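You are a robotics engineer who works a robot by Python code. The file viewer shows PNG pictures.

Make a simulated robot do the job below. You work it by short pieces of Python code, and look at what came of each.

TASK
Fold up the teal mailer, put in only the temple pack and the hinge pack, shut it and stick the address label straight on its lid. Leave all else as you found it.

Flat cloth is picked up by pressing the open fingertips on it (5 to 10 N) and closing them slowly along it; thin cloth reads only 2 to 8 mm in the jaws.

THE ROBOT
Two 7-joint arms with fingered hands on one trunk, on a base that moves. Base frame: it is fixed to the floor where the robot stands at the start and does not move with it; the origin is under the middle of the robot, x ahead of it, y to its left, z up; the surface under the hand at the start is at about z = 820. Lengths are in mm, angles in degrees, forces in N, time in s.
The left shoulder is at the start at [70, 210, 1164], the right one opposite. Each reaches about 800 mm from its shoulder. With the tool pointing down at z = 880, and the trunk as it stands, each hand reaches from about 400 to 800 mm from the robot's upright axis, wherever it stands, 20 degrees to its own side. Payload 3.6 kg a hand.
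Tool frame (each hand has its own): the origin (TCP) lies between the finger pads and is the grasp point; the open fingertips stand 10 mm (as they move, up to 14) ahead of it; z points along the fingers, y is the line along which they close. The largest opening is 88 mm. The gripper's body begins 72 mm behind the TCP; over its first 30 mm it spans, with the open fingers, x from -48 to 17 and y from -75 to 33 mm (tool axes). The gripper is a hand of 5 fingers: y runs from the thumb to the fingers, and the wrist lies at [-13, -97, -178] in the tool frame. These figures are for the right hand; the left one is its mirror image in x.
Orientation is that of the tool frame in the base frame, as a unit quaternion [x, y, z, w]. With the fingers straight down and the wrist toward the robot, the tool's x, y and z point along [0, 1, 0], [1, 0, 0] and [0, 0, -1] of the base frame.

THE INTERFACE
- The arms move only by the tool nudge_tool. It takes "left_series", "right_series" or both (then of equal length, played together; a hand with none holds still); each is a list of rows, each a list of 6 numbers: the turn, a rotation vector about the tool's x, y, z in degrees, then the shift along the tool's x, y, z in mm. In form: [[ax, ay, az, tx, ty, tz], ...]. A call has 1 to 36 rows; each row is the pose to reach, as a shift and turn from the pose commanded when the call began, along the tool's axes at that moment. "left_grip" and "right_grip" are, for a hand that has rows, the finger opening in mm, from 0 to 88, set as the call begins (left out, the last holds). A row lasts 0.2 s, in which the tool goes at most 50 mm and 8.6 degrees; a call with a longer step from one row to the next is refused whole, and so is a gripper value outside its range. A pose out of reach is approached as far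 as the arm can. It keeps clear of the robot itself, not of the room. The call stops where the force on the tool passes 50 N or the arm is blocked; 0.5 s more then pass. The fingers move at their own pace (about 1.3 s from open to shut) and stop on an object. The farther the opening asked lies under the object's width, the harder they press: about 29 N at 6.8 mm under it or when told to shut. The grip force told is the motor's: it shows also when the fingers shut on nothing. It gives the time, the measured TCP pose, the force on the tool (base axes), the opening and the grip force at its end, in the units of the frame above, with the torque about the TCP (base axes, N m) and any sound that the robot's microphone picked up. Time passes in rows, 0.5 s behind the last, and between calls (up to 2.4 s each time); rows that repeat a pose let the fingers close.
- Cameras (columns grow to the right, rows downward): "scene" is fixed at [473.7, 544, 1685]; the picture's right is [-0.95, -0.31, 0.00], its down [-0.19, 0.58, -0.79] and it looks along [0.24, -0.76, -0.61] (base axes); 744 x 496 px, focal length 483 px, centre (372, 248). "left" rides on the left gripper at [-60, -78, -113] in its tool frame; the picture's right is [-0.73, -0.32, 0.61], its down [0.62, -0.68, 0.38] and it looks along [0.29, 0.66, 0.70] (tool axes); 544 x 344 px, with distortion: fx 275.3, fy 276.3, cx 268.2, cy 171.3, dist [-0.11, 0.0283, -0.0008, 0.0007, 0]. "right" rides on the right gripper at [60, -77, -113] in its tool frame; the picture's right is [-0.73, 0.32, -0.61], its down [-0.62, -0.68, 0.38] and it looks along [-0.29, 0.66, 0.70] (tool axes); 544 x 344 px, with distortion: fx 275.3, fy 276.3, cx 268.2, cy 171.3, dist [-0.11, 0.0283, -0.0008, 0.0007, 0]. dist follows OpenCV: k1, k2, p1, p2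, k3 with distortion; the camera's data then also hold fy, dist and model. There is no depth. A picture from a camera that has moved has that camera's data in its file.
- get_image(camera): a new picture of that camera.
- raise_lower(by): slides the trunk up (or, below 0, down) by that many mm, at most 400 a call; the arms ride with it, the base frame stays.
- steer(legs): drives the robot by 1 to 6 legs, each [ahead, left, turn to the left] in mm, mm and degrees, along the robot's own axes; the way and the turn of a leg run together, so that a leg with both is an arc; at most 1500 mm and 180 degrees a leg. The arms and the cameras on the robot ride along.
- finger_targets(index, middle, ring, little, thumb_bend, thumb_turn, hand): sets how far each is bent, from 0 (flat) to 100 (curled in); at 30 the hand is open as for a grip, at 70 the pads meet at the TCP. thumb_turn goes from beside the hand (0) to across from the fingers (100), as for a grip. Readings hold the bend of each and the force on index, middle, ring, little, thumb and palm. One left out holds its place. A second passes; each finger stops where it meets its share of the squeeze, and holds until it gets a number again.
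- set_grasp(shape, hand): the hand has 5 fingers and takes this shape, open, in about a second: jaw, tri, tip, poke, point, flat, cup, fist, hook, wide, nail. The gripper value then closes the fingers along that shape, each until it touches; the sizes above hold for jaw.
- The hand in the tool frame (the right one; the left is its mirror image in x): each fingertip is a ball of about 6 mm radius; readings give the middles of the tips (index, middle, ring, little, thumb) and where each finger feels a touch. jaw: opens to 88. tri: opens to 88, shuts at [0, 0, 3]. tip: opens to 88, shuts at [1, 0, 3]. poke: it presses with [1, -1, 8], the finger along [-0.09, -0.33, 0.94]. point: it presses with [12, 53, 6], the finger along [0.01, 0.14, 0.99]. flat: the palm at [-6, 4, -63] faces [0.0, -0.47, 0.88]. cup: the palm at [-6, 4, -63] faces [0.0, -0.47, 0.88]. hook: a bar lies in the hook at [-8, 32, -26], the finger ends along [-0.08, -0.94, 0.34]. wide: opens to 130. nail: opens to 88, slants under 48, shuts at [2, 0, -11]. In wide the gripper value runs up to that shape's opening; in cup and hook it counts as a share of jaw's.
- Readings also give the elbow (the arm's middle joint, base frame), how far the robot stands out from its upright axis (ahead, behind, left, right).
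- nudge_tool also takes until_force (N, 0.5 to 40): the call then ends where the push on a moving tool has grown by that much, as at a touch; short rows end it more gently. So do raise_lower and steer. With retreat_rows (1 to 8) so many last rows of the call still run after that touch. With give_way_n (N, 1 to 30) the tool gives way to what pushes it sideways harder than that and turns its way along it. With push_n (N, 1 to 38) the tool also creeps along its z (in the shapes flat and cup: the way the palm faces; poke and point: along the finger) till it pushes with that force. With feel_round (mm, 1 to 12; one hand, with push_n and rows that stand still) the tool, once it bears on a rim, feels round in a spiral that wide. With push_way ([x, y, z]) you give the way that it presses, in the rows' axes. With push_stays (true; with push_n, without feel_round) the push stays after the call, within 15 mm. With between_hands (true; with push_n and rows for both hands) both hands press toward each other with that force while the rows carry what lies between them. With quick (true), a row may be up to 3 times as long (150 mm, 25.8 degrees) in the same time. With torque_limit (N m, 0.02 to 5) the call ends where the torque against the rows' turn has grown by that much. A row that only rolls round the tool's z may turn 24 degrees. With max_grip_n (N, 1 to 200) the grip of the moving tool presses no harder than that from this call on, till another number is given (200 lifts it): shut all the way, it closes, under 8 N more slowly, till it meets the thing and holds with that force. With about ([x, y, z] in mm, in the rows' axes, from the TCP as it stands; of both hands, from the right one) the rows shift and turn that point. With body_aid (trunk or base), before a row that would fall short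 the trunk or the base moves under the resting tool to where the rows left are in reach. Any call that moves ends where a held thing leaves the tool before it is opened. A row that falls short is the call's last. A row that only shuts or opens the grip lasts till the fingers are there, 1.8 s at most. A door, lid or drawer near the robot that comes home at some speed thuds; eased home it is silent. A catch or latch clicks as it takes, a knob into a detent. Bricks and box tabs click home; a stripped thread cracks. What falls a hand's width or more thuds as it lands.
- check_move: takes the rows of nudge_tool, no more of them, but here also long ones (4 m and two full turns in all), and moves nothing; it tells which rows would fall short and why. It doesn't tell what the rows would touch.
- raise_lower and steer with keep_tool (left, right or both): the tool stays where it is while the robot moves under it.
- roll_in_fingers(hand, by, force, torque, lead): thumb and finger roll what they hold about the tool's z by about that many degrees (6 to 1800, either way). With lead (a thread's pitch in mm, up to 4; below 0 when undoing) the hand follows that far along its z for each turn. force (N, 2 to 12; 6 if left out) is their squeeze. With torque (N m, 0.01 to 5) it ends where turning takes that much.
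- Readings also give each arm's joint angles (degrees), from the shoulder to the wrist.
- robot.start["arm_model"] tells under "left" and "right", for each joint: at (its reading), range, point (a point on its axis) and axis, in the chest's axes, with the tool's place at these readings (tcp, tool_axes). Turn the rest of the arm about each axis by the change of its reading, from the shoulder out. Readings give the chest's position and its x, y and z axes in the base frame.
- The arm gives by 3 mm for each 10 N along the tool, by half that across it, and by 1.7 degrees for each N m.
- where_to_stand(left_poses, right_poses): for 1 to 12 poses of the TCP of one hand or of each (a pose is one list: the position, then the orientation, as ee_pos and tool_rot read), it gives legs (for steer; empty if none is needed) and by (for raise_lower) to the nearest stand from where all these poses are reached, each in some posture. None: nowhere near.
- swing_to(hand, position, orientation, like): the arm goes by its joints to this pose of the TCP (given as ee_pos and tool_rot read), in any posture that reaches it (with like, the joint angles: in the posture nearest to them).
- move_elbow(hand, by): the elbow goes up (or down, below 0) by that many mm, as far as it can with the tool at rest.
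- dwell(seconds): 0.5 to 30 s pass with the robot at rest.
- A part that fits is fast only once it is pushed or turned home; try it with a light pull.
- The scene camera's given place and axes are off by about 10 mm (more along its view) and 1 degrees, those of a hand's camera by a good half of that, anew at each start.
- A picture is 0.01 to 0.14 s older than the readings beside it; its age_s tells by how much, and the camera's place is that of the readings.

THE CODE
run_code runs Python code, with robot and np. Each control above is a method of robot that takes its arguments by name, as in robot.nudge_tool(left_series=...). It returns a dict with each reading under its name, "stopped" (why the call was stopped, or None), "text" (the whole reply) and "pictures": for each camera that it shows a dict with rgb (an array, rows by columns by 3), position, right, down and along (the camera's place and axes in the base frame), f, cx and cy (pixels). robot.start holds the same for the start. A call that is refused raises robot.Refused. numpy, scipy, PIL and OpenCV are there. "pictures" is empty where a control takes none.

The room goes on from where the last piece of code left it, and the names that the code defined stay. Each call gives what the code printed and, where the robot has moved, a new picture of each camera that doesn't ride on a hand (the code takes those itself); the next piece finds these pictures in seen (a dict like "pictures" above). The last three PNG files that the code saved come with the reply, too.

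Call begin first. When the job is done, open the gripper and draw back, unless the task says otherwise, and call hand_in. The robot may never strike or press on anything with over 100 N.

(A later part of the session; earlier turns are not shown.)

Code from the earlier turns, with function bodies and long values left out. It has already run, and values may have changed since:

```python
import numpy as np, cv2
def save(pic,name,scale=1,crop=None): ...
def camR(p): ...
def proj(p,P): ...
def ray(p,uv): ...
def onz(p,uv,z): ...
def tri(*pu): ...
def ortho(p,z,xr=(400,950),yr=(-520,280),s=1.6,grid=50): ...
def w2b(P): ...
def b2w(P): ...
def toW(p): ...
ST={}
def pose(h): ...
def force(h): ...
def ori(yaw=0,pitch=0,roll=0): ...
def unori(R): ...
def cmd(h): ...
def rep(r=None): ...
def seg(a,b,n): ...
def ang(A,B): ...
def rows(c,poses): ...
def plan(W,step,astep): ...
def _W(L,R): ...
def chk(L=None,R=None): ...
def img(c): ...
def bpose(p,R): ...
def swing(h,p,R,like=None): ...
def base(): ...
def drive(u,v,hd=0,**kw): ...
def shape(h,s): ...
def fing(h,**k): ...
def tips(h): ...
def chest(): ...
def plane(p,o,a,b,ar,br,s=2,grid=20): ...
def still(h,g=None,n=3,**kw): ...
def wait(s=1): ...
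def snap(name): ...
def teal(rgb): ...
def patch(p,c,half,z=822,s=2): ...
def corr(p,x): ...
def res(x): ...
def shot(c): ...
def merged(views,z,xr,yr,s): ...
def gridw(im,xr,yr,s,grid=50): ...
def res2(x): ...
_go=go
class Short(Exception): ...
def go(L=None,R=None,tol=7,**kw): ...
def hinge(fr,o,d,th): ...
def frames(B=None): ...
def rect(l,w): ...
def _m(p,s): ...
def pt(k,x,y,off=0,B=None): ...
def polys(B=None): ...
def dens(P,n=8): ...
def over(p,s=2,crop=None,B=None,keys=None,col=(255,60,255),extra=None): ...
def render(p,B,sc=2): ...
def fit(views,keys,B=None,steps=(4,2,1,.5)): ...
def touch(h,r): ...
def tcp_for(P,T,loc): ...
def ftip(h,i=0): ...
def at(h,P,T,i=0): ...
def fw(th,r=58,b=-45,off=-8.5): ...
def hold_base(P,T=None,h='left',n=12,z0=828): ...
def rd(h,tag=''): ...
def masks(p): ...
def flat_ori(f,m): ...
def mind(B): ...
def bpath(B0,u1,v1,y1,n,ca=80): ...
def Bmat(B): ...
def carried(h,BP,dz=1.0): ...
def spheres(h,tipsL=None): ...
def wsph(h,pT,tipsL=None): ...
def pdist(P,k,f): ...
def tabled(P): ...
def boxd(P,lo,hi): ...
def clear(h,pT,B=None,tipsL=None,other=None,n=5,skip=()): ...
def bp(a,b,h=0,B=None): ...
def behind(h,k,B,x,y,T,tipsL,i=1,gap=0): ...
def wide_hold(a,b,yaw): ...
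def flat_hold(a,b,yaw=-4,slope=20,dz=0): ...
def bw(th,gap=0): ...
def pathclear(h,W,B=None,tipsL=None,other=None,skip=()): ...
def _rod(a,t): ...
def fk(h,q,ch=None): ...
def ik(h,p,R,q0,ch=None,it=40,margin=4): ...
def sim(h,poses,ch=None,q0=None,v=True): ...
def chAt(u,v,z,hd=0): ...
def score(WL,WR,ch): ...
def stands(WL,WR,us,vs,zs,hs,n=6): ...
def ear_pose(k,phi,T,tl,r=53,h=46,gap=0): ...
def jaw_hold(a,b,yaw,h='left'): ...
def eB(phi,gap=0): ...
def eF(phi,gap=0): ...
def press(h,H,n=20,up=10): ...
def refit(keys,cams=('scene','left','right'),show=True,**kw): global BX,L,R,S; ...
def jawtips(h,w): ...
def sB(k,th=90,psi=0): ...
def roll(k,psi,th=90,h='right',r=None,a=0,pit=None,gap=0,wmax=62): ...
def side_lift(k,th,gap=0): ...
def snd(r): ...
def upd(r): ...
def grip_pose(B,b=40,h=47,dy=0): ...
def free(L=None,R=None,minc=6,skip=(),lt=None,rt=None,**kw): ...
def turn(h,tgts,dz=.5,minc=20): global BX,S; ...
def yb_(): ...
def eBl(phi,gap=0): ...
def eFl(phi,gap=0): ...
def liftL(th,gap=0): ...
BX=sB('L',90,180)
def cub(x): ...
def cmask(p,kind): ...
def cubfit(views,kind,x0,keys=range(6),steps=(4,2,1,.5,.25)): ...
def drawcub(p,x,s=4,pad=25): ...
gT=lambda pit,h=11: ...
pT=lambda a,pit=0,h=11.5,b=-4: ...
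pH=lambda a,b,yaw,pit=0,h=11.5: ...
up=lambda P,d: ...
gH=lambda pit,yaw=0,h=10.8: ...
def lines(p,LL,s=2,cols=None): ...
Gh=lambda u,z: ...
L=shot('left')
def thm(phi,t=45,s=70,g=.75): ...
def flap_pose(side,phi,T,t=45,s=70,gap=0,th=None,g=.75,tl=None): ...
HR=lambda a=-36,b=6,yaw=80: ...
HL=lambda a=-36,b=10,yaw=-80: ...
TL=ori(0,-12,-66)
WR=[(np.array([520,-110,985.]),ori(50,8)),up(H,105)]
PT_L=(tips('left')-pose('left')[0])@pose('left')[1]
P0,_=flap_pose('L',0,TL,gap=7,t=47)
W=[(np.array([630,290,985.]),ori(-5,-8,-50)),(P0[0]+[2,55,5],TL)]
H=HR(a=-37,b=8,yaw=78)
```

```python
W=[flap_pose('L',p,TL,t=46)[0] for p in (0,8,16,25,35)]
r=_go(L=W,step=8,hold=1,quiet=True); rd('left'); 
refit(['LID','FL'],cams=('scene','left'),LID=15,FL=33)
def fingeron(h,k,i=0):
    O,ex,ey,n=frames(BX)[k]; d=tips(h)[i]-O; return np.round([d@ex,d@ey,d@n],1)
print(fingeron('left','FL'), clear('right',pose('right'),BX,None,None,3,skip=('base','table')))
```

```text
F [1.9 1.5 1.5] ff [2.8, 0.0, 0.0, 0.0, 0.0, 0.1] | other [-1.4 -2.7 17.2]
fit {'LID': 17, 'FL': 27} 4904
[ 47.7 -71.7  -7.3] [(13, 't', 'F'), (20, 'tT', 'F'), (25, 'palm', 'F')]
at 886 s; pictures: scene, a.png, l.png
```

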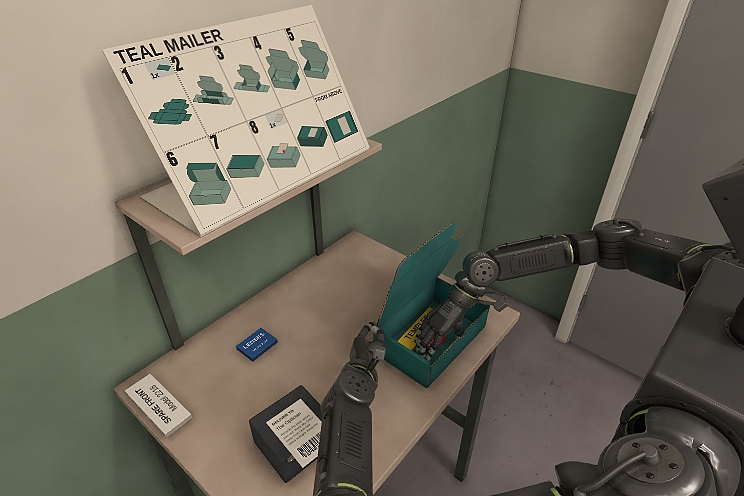

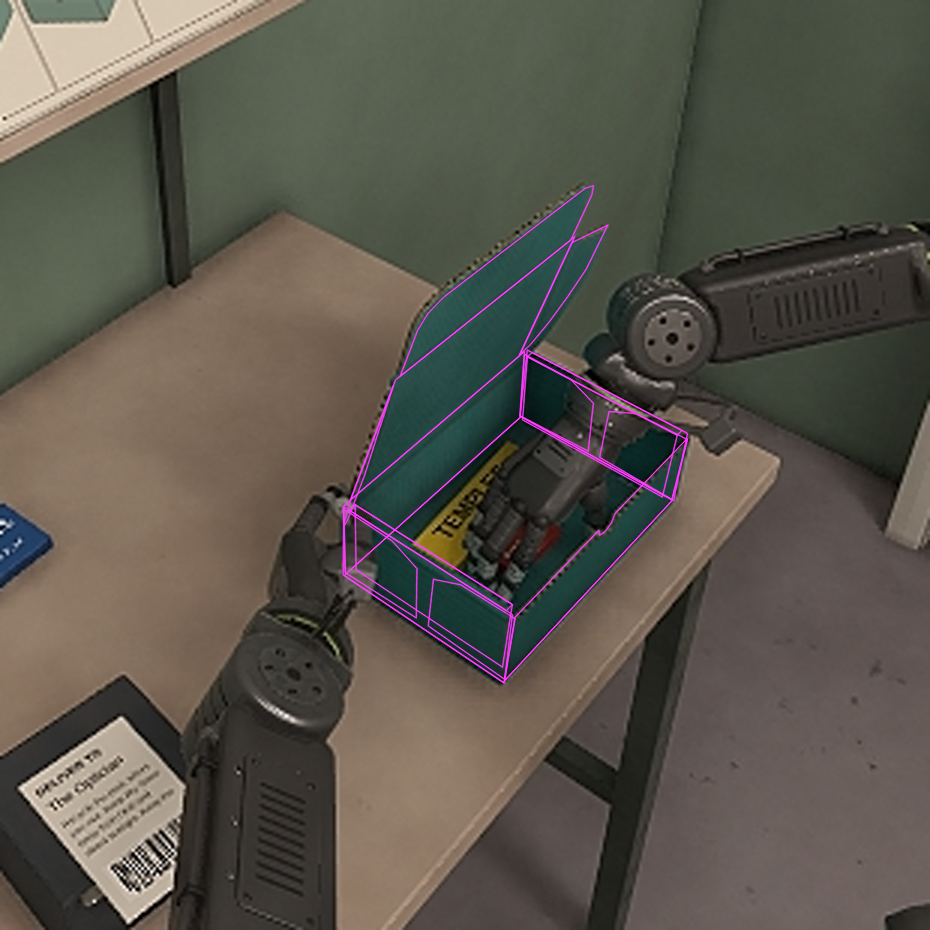

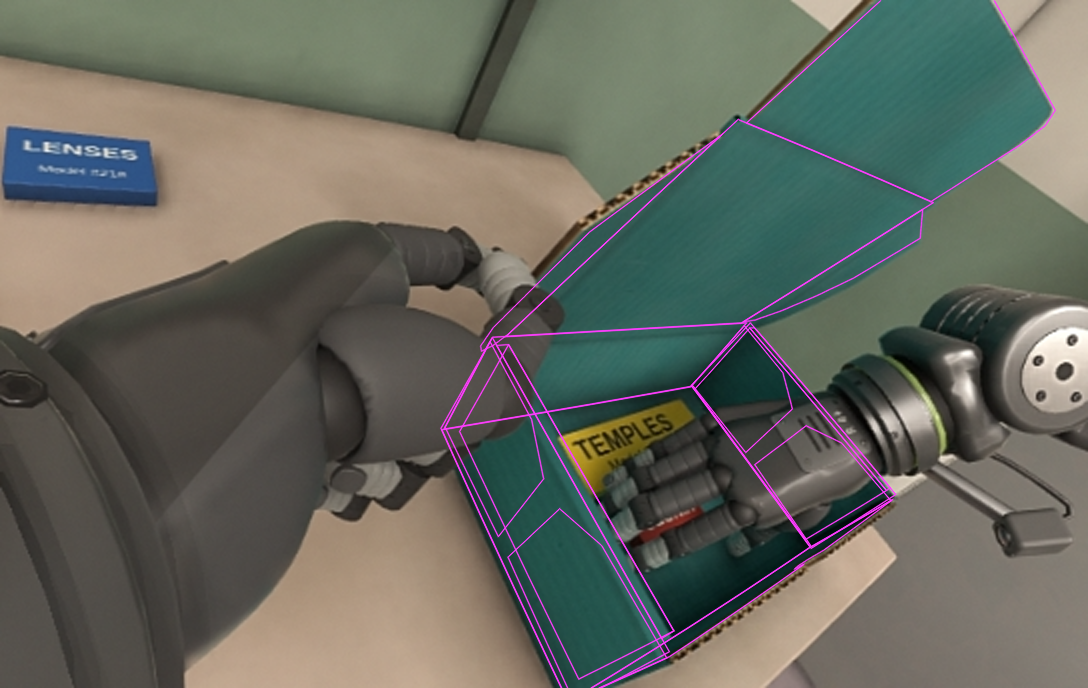

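```python
W=[flap_pose('L',p,TL,t=46)[0] for p in (45,55,65,75,85,95)]
r=_go(L=W,step=8,hold=1,quiet=True); rd('left'); 
refit(['LID','FL'],cams=('scene','left','right'),LID=3,FL=88)
print(fingeron('left','FL'))
```

```text
F [-0.8  2.2 -0.2] ff [2.6, 0.0, 0.1, 0.1, 0.0, 0.0] | other [-0.4 -4.3 17.3]
fit {'LID': 3, 'FL': 89.0} 10644
[ 42.6 -71.1  -6.9]
at 892 s; pictures: scene, a.png, l.png, r.png
```

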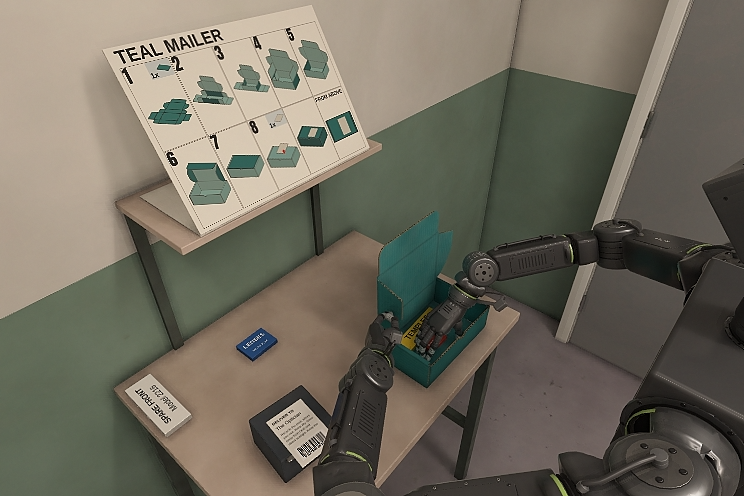

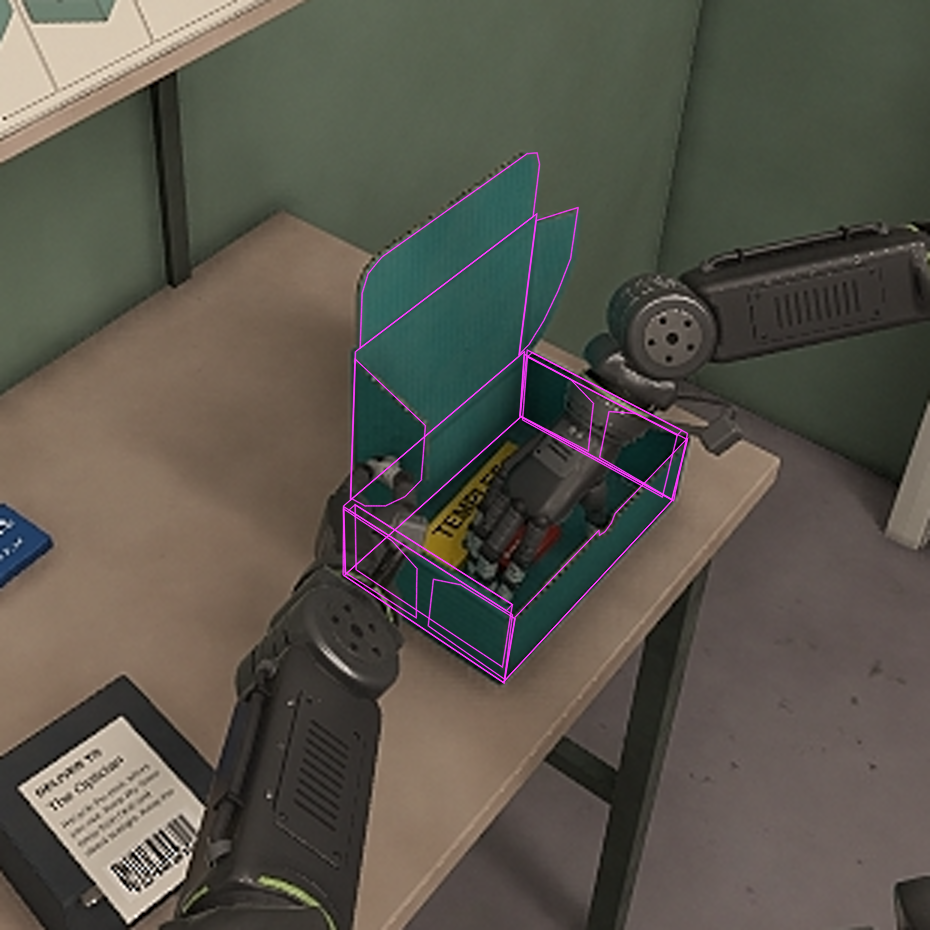

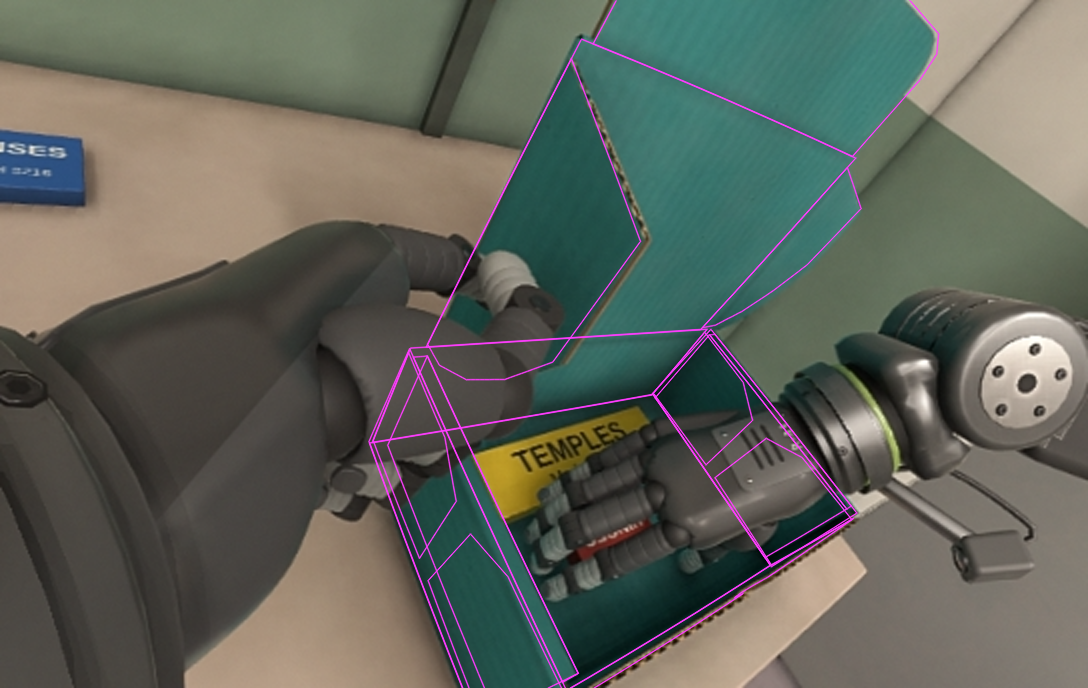

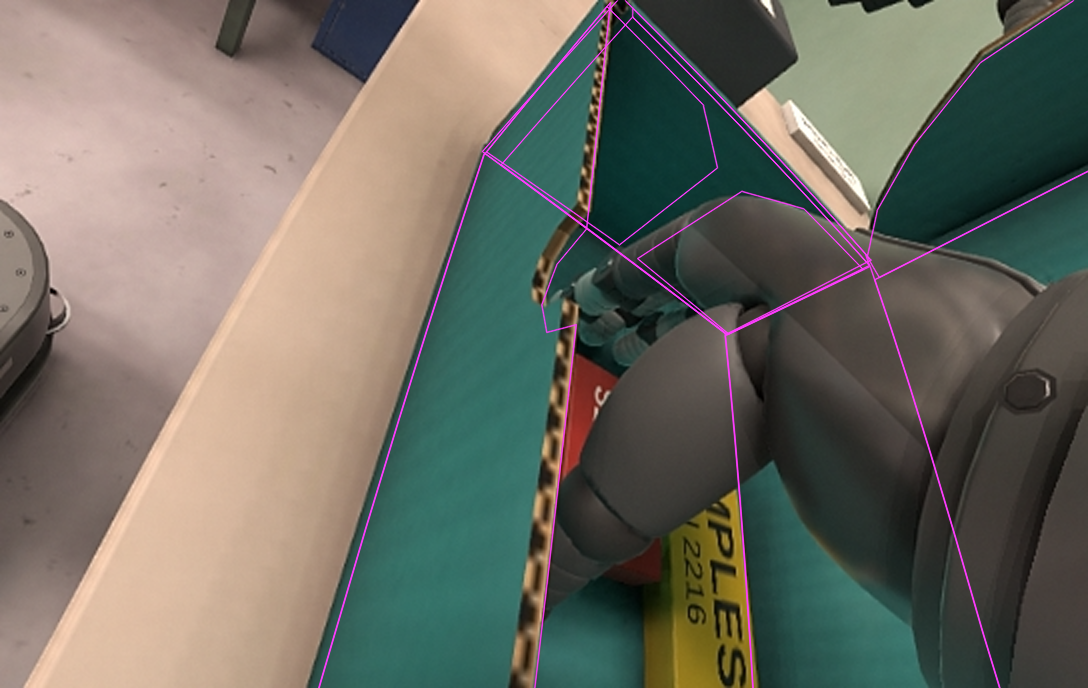

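```python
W=[flap_pose('L',p,TL,t=44,g=.6)[0] for p in (105,115,123,130)]
r=_go(L=W,step=8,hold=1,quiet=True); rd('left'); 
refit(['LID','FL'],cams=('scene','left','right'),LID=-8,FL=125)
print(fingeron('left','FL'))
save(over(L),'b.png')
W=[flap_pose('L',p,TL,t=44,g=g)[0] for p,g in ((120,.5),(105,.3),(90,0),(75,0),(65,0))]
r=_go(L=W,step=10,hold=2,quiet=True); rd('left'); 
refit(['LID','FL'],cams=('scene','left','right'),LID=1,FL=88)
print(fingeron('left','FL'))
```

```text
F [-1.1  2.8  0.7] ff [3.1, 0.0, 0.0, 0.0, 0.1, 0.1] | other [-0.2 -4.6 16.5]
fit {'LID': -5.0, 'FL': 129} 10104
[ 39.3 -74.2  -3.8]
 F [-0.2  0.4 -0.3] ff [0.1, 0.0, 0.0, 0.1, 0.0, 0.0] | other [-0.8 -2.7 17.1]
fit {'LID': 0.0, 'FL': 102.0} 8697
[ 31.2 -70.3 -32.8]
at 903 s; pictures: scene, a.png, l.png, r.png
```

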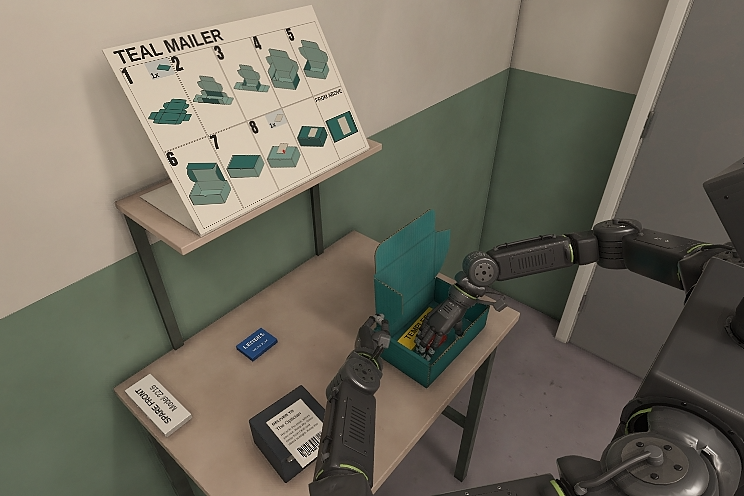

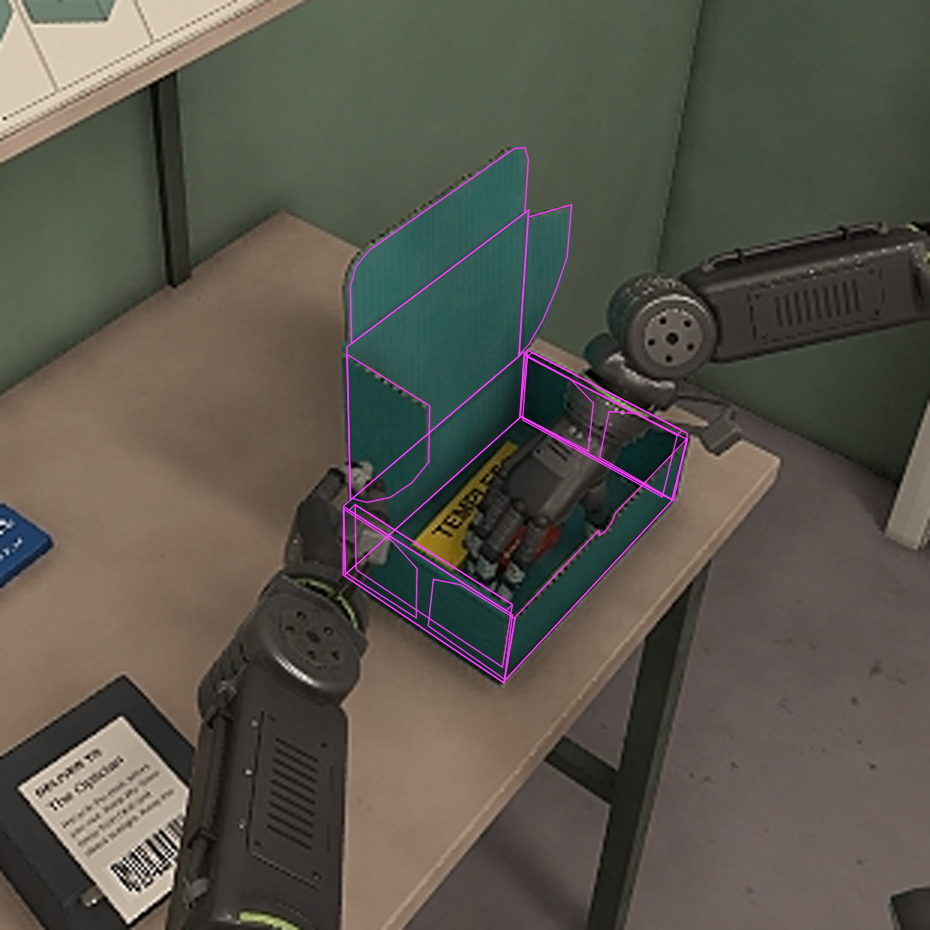

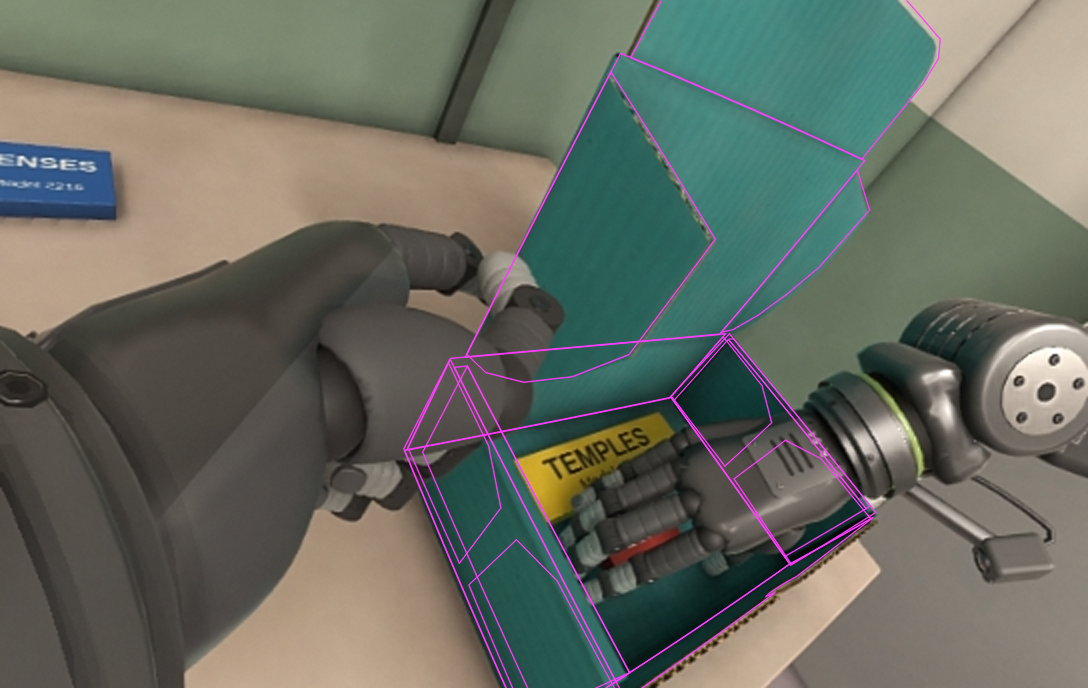

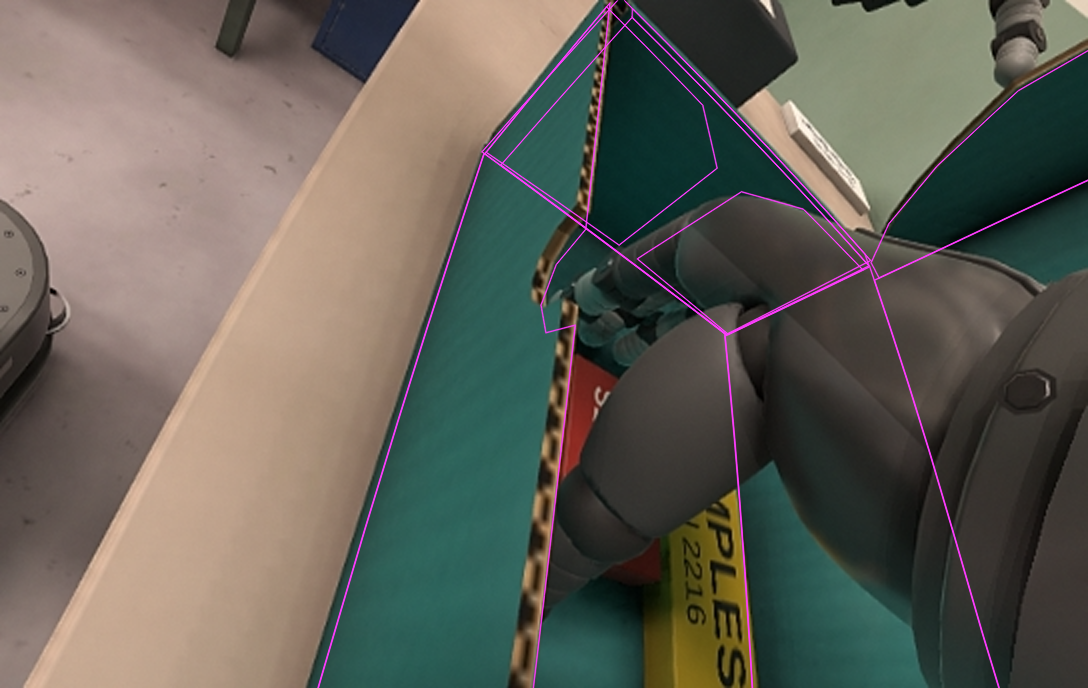

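```python
p,T=pose('left')
free(L=[(p+[-15,40,10],T),(np.array([540,300,1000.]),ori(-35,8,-10))],step=30,hold=1)
p,T=pose('right')
free(R=(p+[0,0,14],T),step=5,hold=1,minc=-5,skip=('base','table'))
free(R=[(p+[0,0,108],T),(np.array([530,-90,985.]),ori(45,5,10))],step=25,hold=1,minc=5)
shape('left','jaw'); shape('right','point'); fing('right',thumb_turn=0,thumb_bend=100)
refit(['u','v','yaw','LID','FL'],cams=('scene','right','left'))
print(clear('left',(pose('left')[0]+[5,-190,0],pose('left')[1]),BX,None,None,3))
```

```text
free (33, 'left', 'iT', 'FL', [611.0, 165.0, 963.0])
free (12, 'right', 't', 'F', [586.0, 21.0, 835.0])
free (14, 'right', 't', 'F', [586.0, 19.0, 851.0])
left jaw [[-6.6, 48.7, 1.5], [9.7, 42.9, 3.9], [24.0, 46.2, 0.5], [37.4, 39.0, -12.5], [-4.1, -47.4, 1.0]] [31.0, 36.0, 34.0, 43.0, 17.0, 94.0]
right point [[11.3, 54.3, -1.7], [-8.1, -5.6, -45.9], [-21.1, -8.1, -50.3], [-31.5, -9.3, -51.1], [15.6, 27.8, -22.4]] [27.0, 98.0, 98.0, 96.0, 97.0, 60.0]
right [[10.9, 52.4, 0.5], [-7.8, -6.3, -48.2], [-21.0, -8.4, -53.0], [-31.2, -8.0, -57.5], [20.5, 30.8, -30.6]] [29.0, 100.0, 100.0, 100.0, 100.0, 80.0] [0.1, 0.0, 0.1, 0.1, 0.0, 0.0]
fit {'u': 625.5, 'v': 11.0, 'yaw': 0.4, 'LID': 0.0, 'FL': 104.0} 10777
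[(34, 'lT', 'FL'), (35, 'l', 'FL'), (35, 'r', 'FL')]
at 919 s; pictures: scene, a.png, l.png, r.png
```

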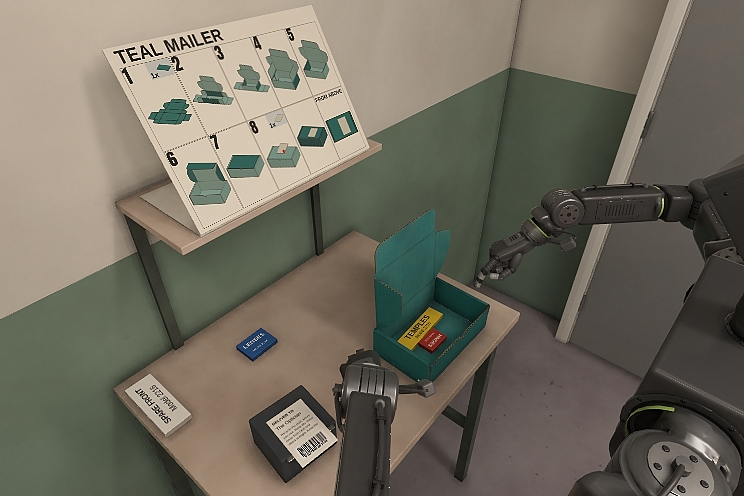

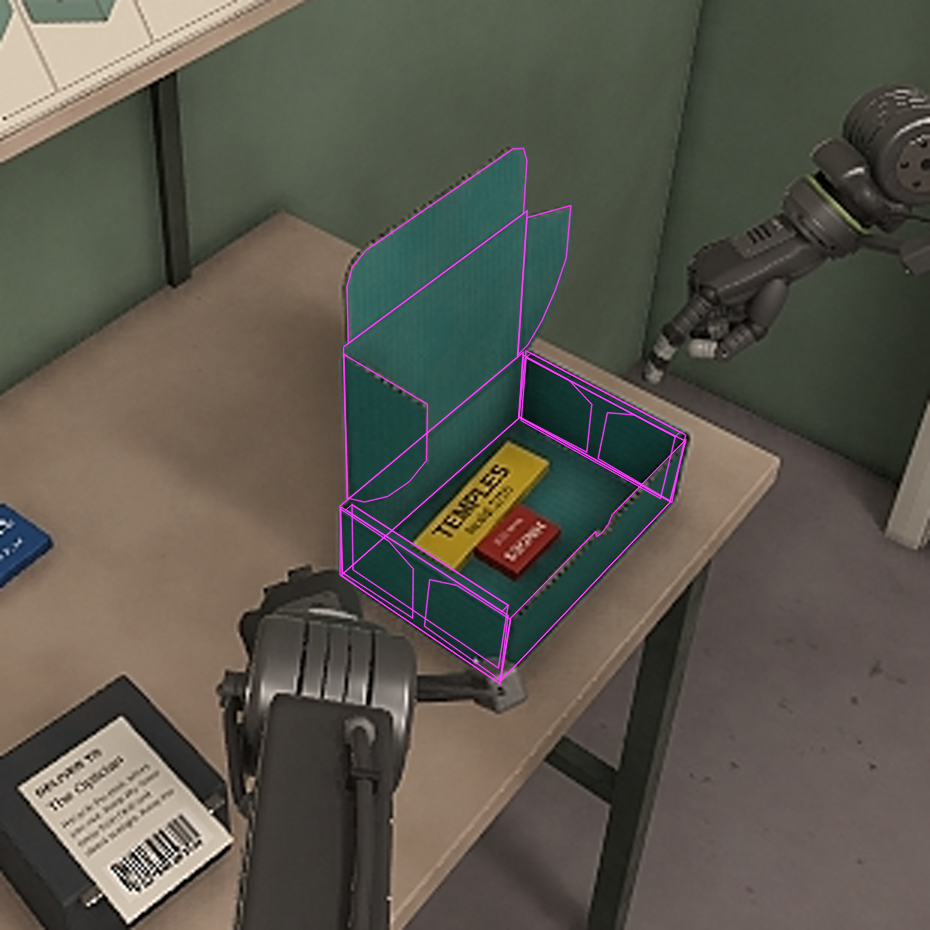

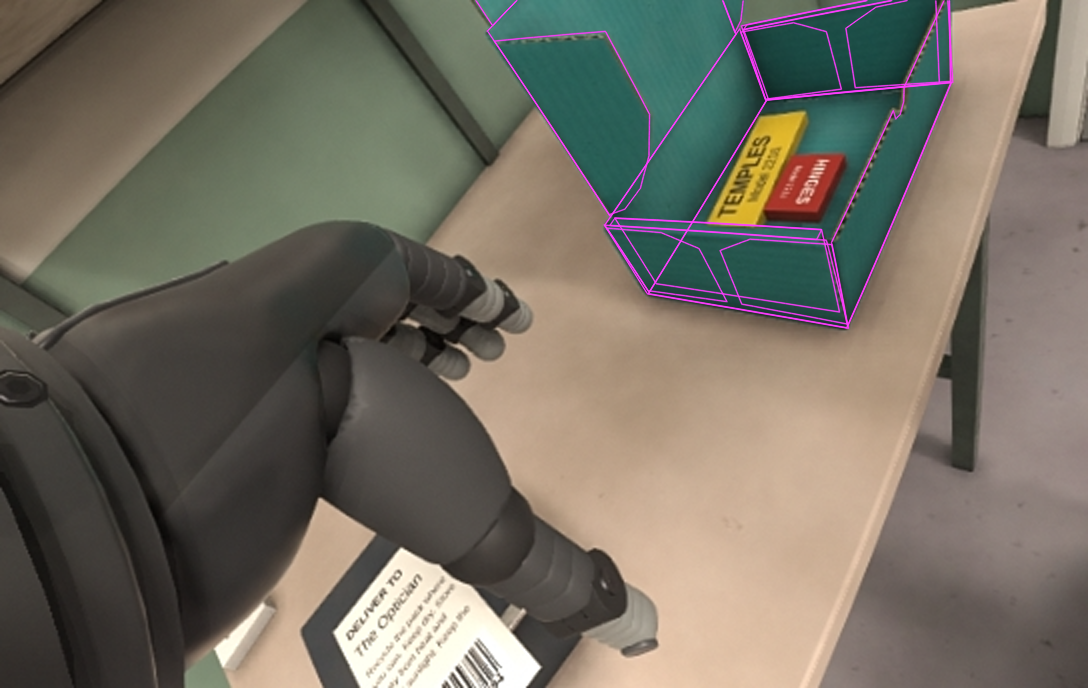

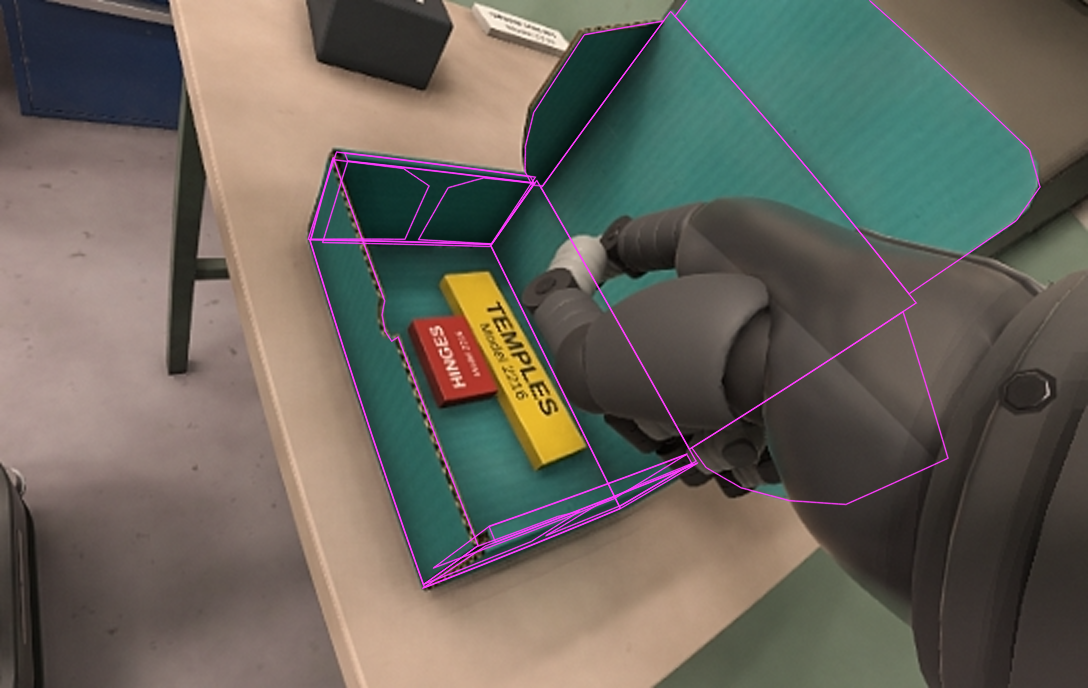

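```python
BX.update(u=625,v=10,yaw=0.6,LID=0.5,FL=102)
PT_R=(tips('right')-pose('right')[0])@pose('right')[1]
TR=ori(0,-12,66)
H=(bp(-31,-42,9.3),ori(-52,1.0)); tl=jawtips('left',60)
print((tl@H[1].T+H[0]-bp(0,0,0)).round(0).tolist())
WR=[flap_pose('R',0,TR,gap=7)[0]]+[flap_pose('R',p,TR)[0] for p in (35,90,122)]
for p in (0,35,90,122):
    P,B=flap_pose('R',p,TR); B['LID']+=3*(p==35)
    print(p,clear('left',H,B,tl,wsph('right',P,PT_R)[0],3,skip=('base','table')),clear('right',P,B,PT_R,None,3))
stands([up(H,95),H],WR,[40,80,120],[-160,-110,-60],[1135,1185],[-10,0,10],5)
```

```text
[[-12.0, -74.0, 7.0], [-1.0, -65.0, 7.0], [10.0, -57.0, 10.0], [21.0, -50.0, 24.0], [-53.0, -14.0, 7.0]]
0 [(5, 't', 'F'), (16, 'tT', 'F'), (19, 'wrist0', 'F')] [(-1, 'iT', 'FR'), (2, 'i', 'FR'), (6, 'tT', 'FR')]
35 [(5, 't', 'F'), (16, 'tT', 'F'), (19, 'wrist0', 'F')] [(3, 'iT', 'FR'), (11, 'i', 'FR'), (11, 't', 'FR')]
90 [(5, 't', 'F'), (16, 'tT', 'F'), (19, 'wrist0', 'F')] [(0, 'iT', 'FR'), (8, 'i', 'FR'), (27, 'tT', 'FR')]
122 [(5, 't', 'F'), (16, 'tT', 'F'), (19, 'wrist0', 'F')] [(0, 'iT', 'FR'), (6, 'i', 'FR'), (33, 'i', 'LID')]
[(35.5, 40, -160, 1135, 10), (35.2, 40, -160, 1185, 10), (31.0, 40, -110, 1135, 0), (31.0, 40, -160, 1135, 0), (30.5, 80, -110, 1135, 10)]
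at 919 s; pictures: none, as the robot has not moved
```

```python
drive(65,-120,0)
H=(bp(-29.5,-42,9.3),ori(-55,1.0))
P0,_=flap_pose('R',0,TR,gap=7,t=47,th=0.5)
W=[(np.array([610,-290,985.]),ori(10,-6,45)),(P0[0]+[2,-55,5],TR)]
sim('right',W+[P0]); sim('left',[up(H,100),H])
free(R=W,step=25,hold=1,minc=5)
free(L=up(H,100),lg=60,step=25,hold=1); free(L=up(H,25),step=20,hold=1,minc=4)
refit(['u','v','yaw','LID'],cams=('scene','left','right'))
```

```text
L p[521.3, 76.0, 1000.2] o[-34.7, 8.0, -10.1] F[0.1, -0.7, 0.1] w80.6 ff[0.1, 0.0, 0.0, 0.0, 0.1, 0.1] j[91, 74, -100, 126, 76, -37, 25]
R p[509.8, -315.8, 985.5] o[45.2, 5.1, 10.0] F[0.6, -0.6, -0.3] w23.4 ff[0.0, 0.0, 0.1, 0.1, 0.0, 0.1] j[63, 74, -70, 121, 91, -46, 0]
base (array([  63.7, -109.4]), 0.1999999999999993)
[ 610. -290.  985.] [ 63.  60. -69.  94. 109. -43.  20.] 0.0 elb [ 297. -574. 1127.] wr [ 558. -443. 1108.]
[ 671. -213.  964.] [ 55.  41. -63.  73. 125. -39.  10.] 0.0 elb [ 344. -504. 1069.] wr [ 614. -396. 1032.]
[ 669. -158.  959.] [ 57.  36. -67.  75. 121. -32.  16.] 0.0 elb [ 359. -483. 1066.] wr [ 612. -341. 1027.]
[596. -32. 931.] [  88.   42. -104.  100.   82.  -37.    6.] 0.0 elb [ 378.  282. 1185.] wr [ 549.   57. 1107.]
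[596. -32. 831.] [  78.   37. -108.   91.   75.  -27.    5.] 0.0 elb [ 385.  261. 1137.] wr [ 549.   57. 1007.]
free (35, 'right', 'iT', 'FR', [671.0, -213.0, 964.0])
free (33, 'left', 'iT', 'S2R', [596.0, -32.0, 931.0])
free (10, 'left', 't', 'F', [596.0, -32.0, 856.0])
fit {'u': 623.0, 'v': 9.5, 'yaw': 0.4, 'LID': -0.5} 7889
at 931 s; pictures: scene, a.png, l.png, r.png
```

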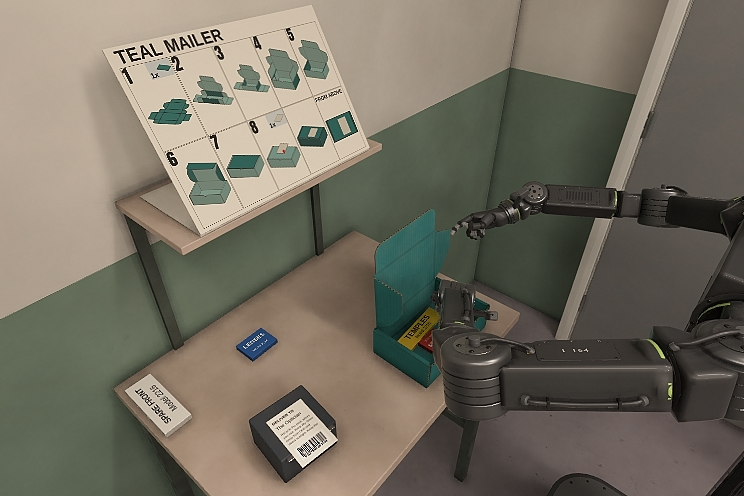

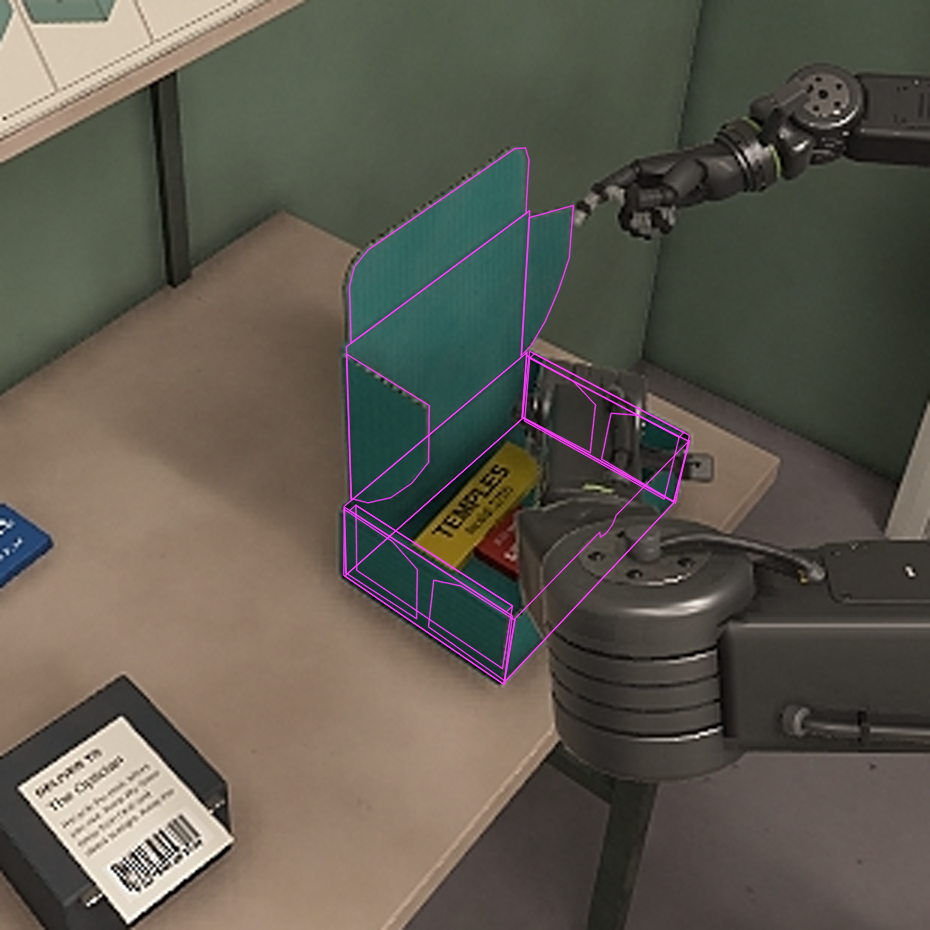

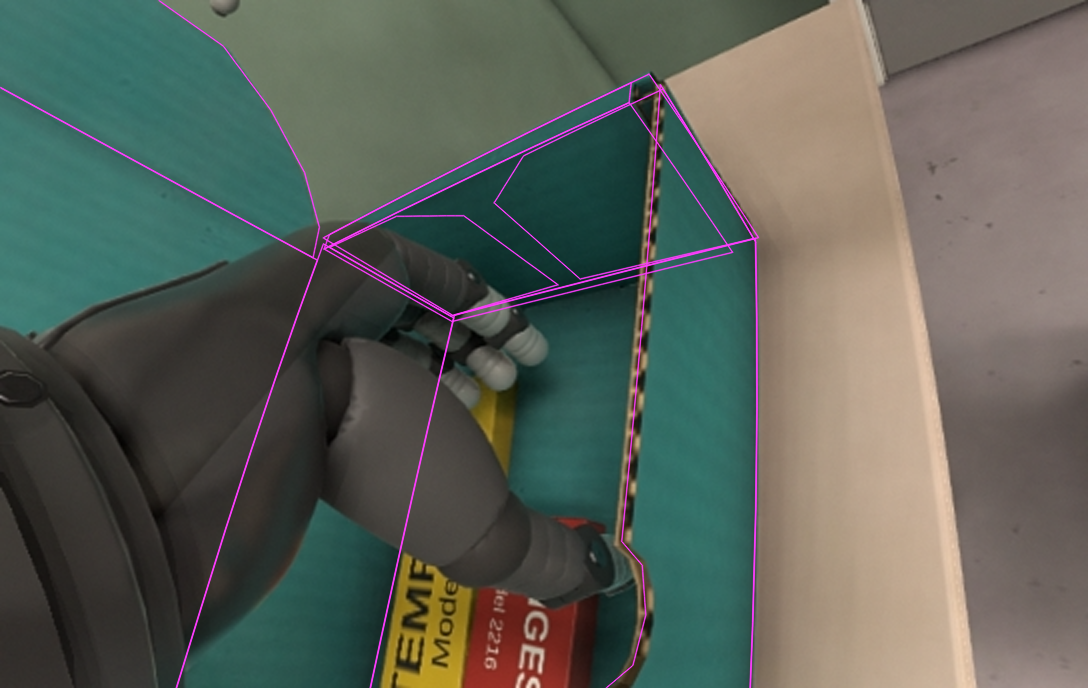

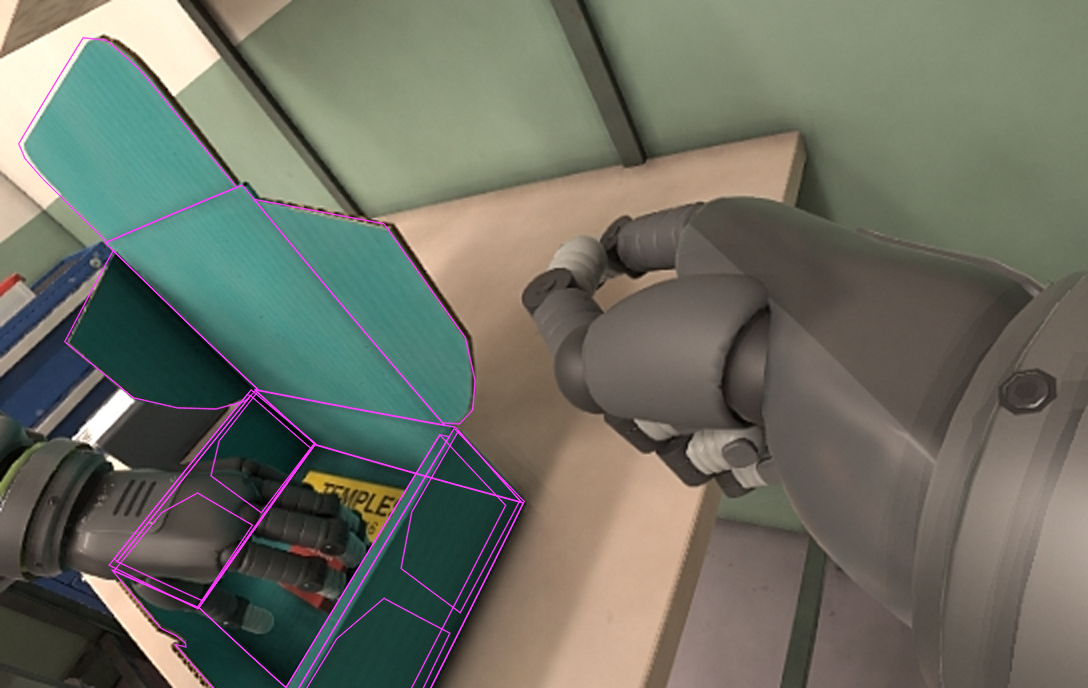

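```python
BX.update(u=624,v=9.7,yaw=0.5,LID=0)
P0,_=flap_pose('R',0,TR,gap=6.5,t=47,th=0)
free(R=P0,step=12,hold=1,minc=3)
H=(bp(-29.5,-42,9.3),ori(-55,1.0))
press('left',H,18); print((tips('left')-bp(0,0,0)).round(0).tolist())
W=[flap_pose('R',p,TR,t=46)[0] for p in (0,8,16,25,35)]
r=_go(R=W,step=8,hold=1,quiet=True); rd('right'); 
refit(['LID','FR'],cams=('scene','right'),LID=16,FR=28); print(fingeron('right','FR'))
if abs(fingeron('right','FR')[0]-46)<9 and ST['right_finger forces'][0]>1:
    W=[flap_pose('R',p,TR,t=46)[0] for p in (45,55,65,75,85,95)]
    r=_go(R=W,step=8,hold=1,quiet=True); rd('right'); 
    refit(['LID','FR'],cams=('scene','right','left'),LID=3,FR=88); print(fingeron('right','FR'))
```

```text
free (5, 'right', 'tT', 'FR', [668.0, -159.0, 959.0])
STOP: stopped in row 7 (left hand): the force on the tool changed by as much as was asked; the commanded pose now lies on the row's line, as far along as the tool got
L p[595.7, -34.1, 833.1] o[-54.7, 0.8, 0.1] F[0.7, -0.3, 0.6] w61.8 ff[0.1, 0.1, 0.1, 0.0, 0.1, 0.0] j[76, 38, -106, 92, 72, -29, 7]
R p[668.0, -158.3, 960.6] o[0.2, -12.0, 66.0] F[0.4, -0.2, 0.0] w23.4 ff[0.0, 0.0, 0.0, 0.0, 0.0, 0.0] j[56, 37, -66, 77, 119, -32, 17]
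  | stopped in row 7 (left hand): the force on the tool changed by as much as was asked; the commanded pose now lies on the row's line, as far along as the tool got
L p[595.0, -34.9, 832.2] o[-54.9, 0.6, 0.5] F[-0.9, -0.1, 20.0] w61.7 ff[0.1, 6.3, 0.1, 0.2, 13.2, 0.0] j[76, 37, -106, 91, 72, -29, 6]
R p[666.0, -159.2, 961.4] o[0.3, -11.8, 66.1] F[-0.2, 0.7, 0.3] w23.4 ff[0.0, 0.0, 0.0, 0.1, 0.1, 0.1] j[55, 37, -66, 76, 119, -32, 17]
[[-13.0, -77.0, 7.0], [-1.0, -69.0, 9.0], [11.0, -62.0, 12.0], [21.0, -55.0, 22.0], [-51.0, -13.0, 7.0]]
 F [1.8 0.3 1.1] ff [2.1, 0.0, 0.1, 0.1, 0.0, 0.1] | other [ 0.8 -2.2 18.1]
fit {'LID': 17.0, 'FR': 24.0} 3884
[46.1 69.4 -4.9]
 F [-0.3 -2.6 -1.3] ff [2.7, 0.1, 0.0, 0.1, 0.0, 0.0] | other [ 1.1 -1.8 18.2]
fit {'LID': 3, 'FR': 91.0} 8181
[41.4 71.6 -6. ]
at 942 s; pictures: scene, a.png, l.png, r.png
```

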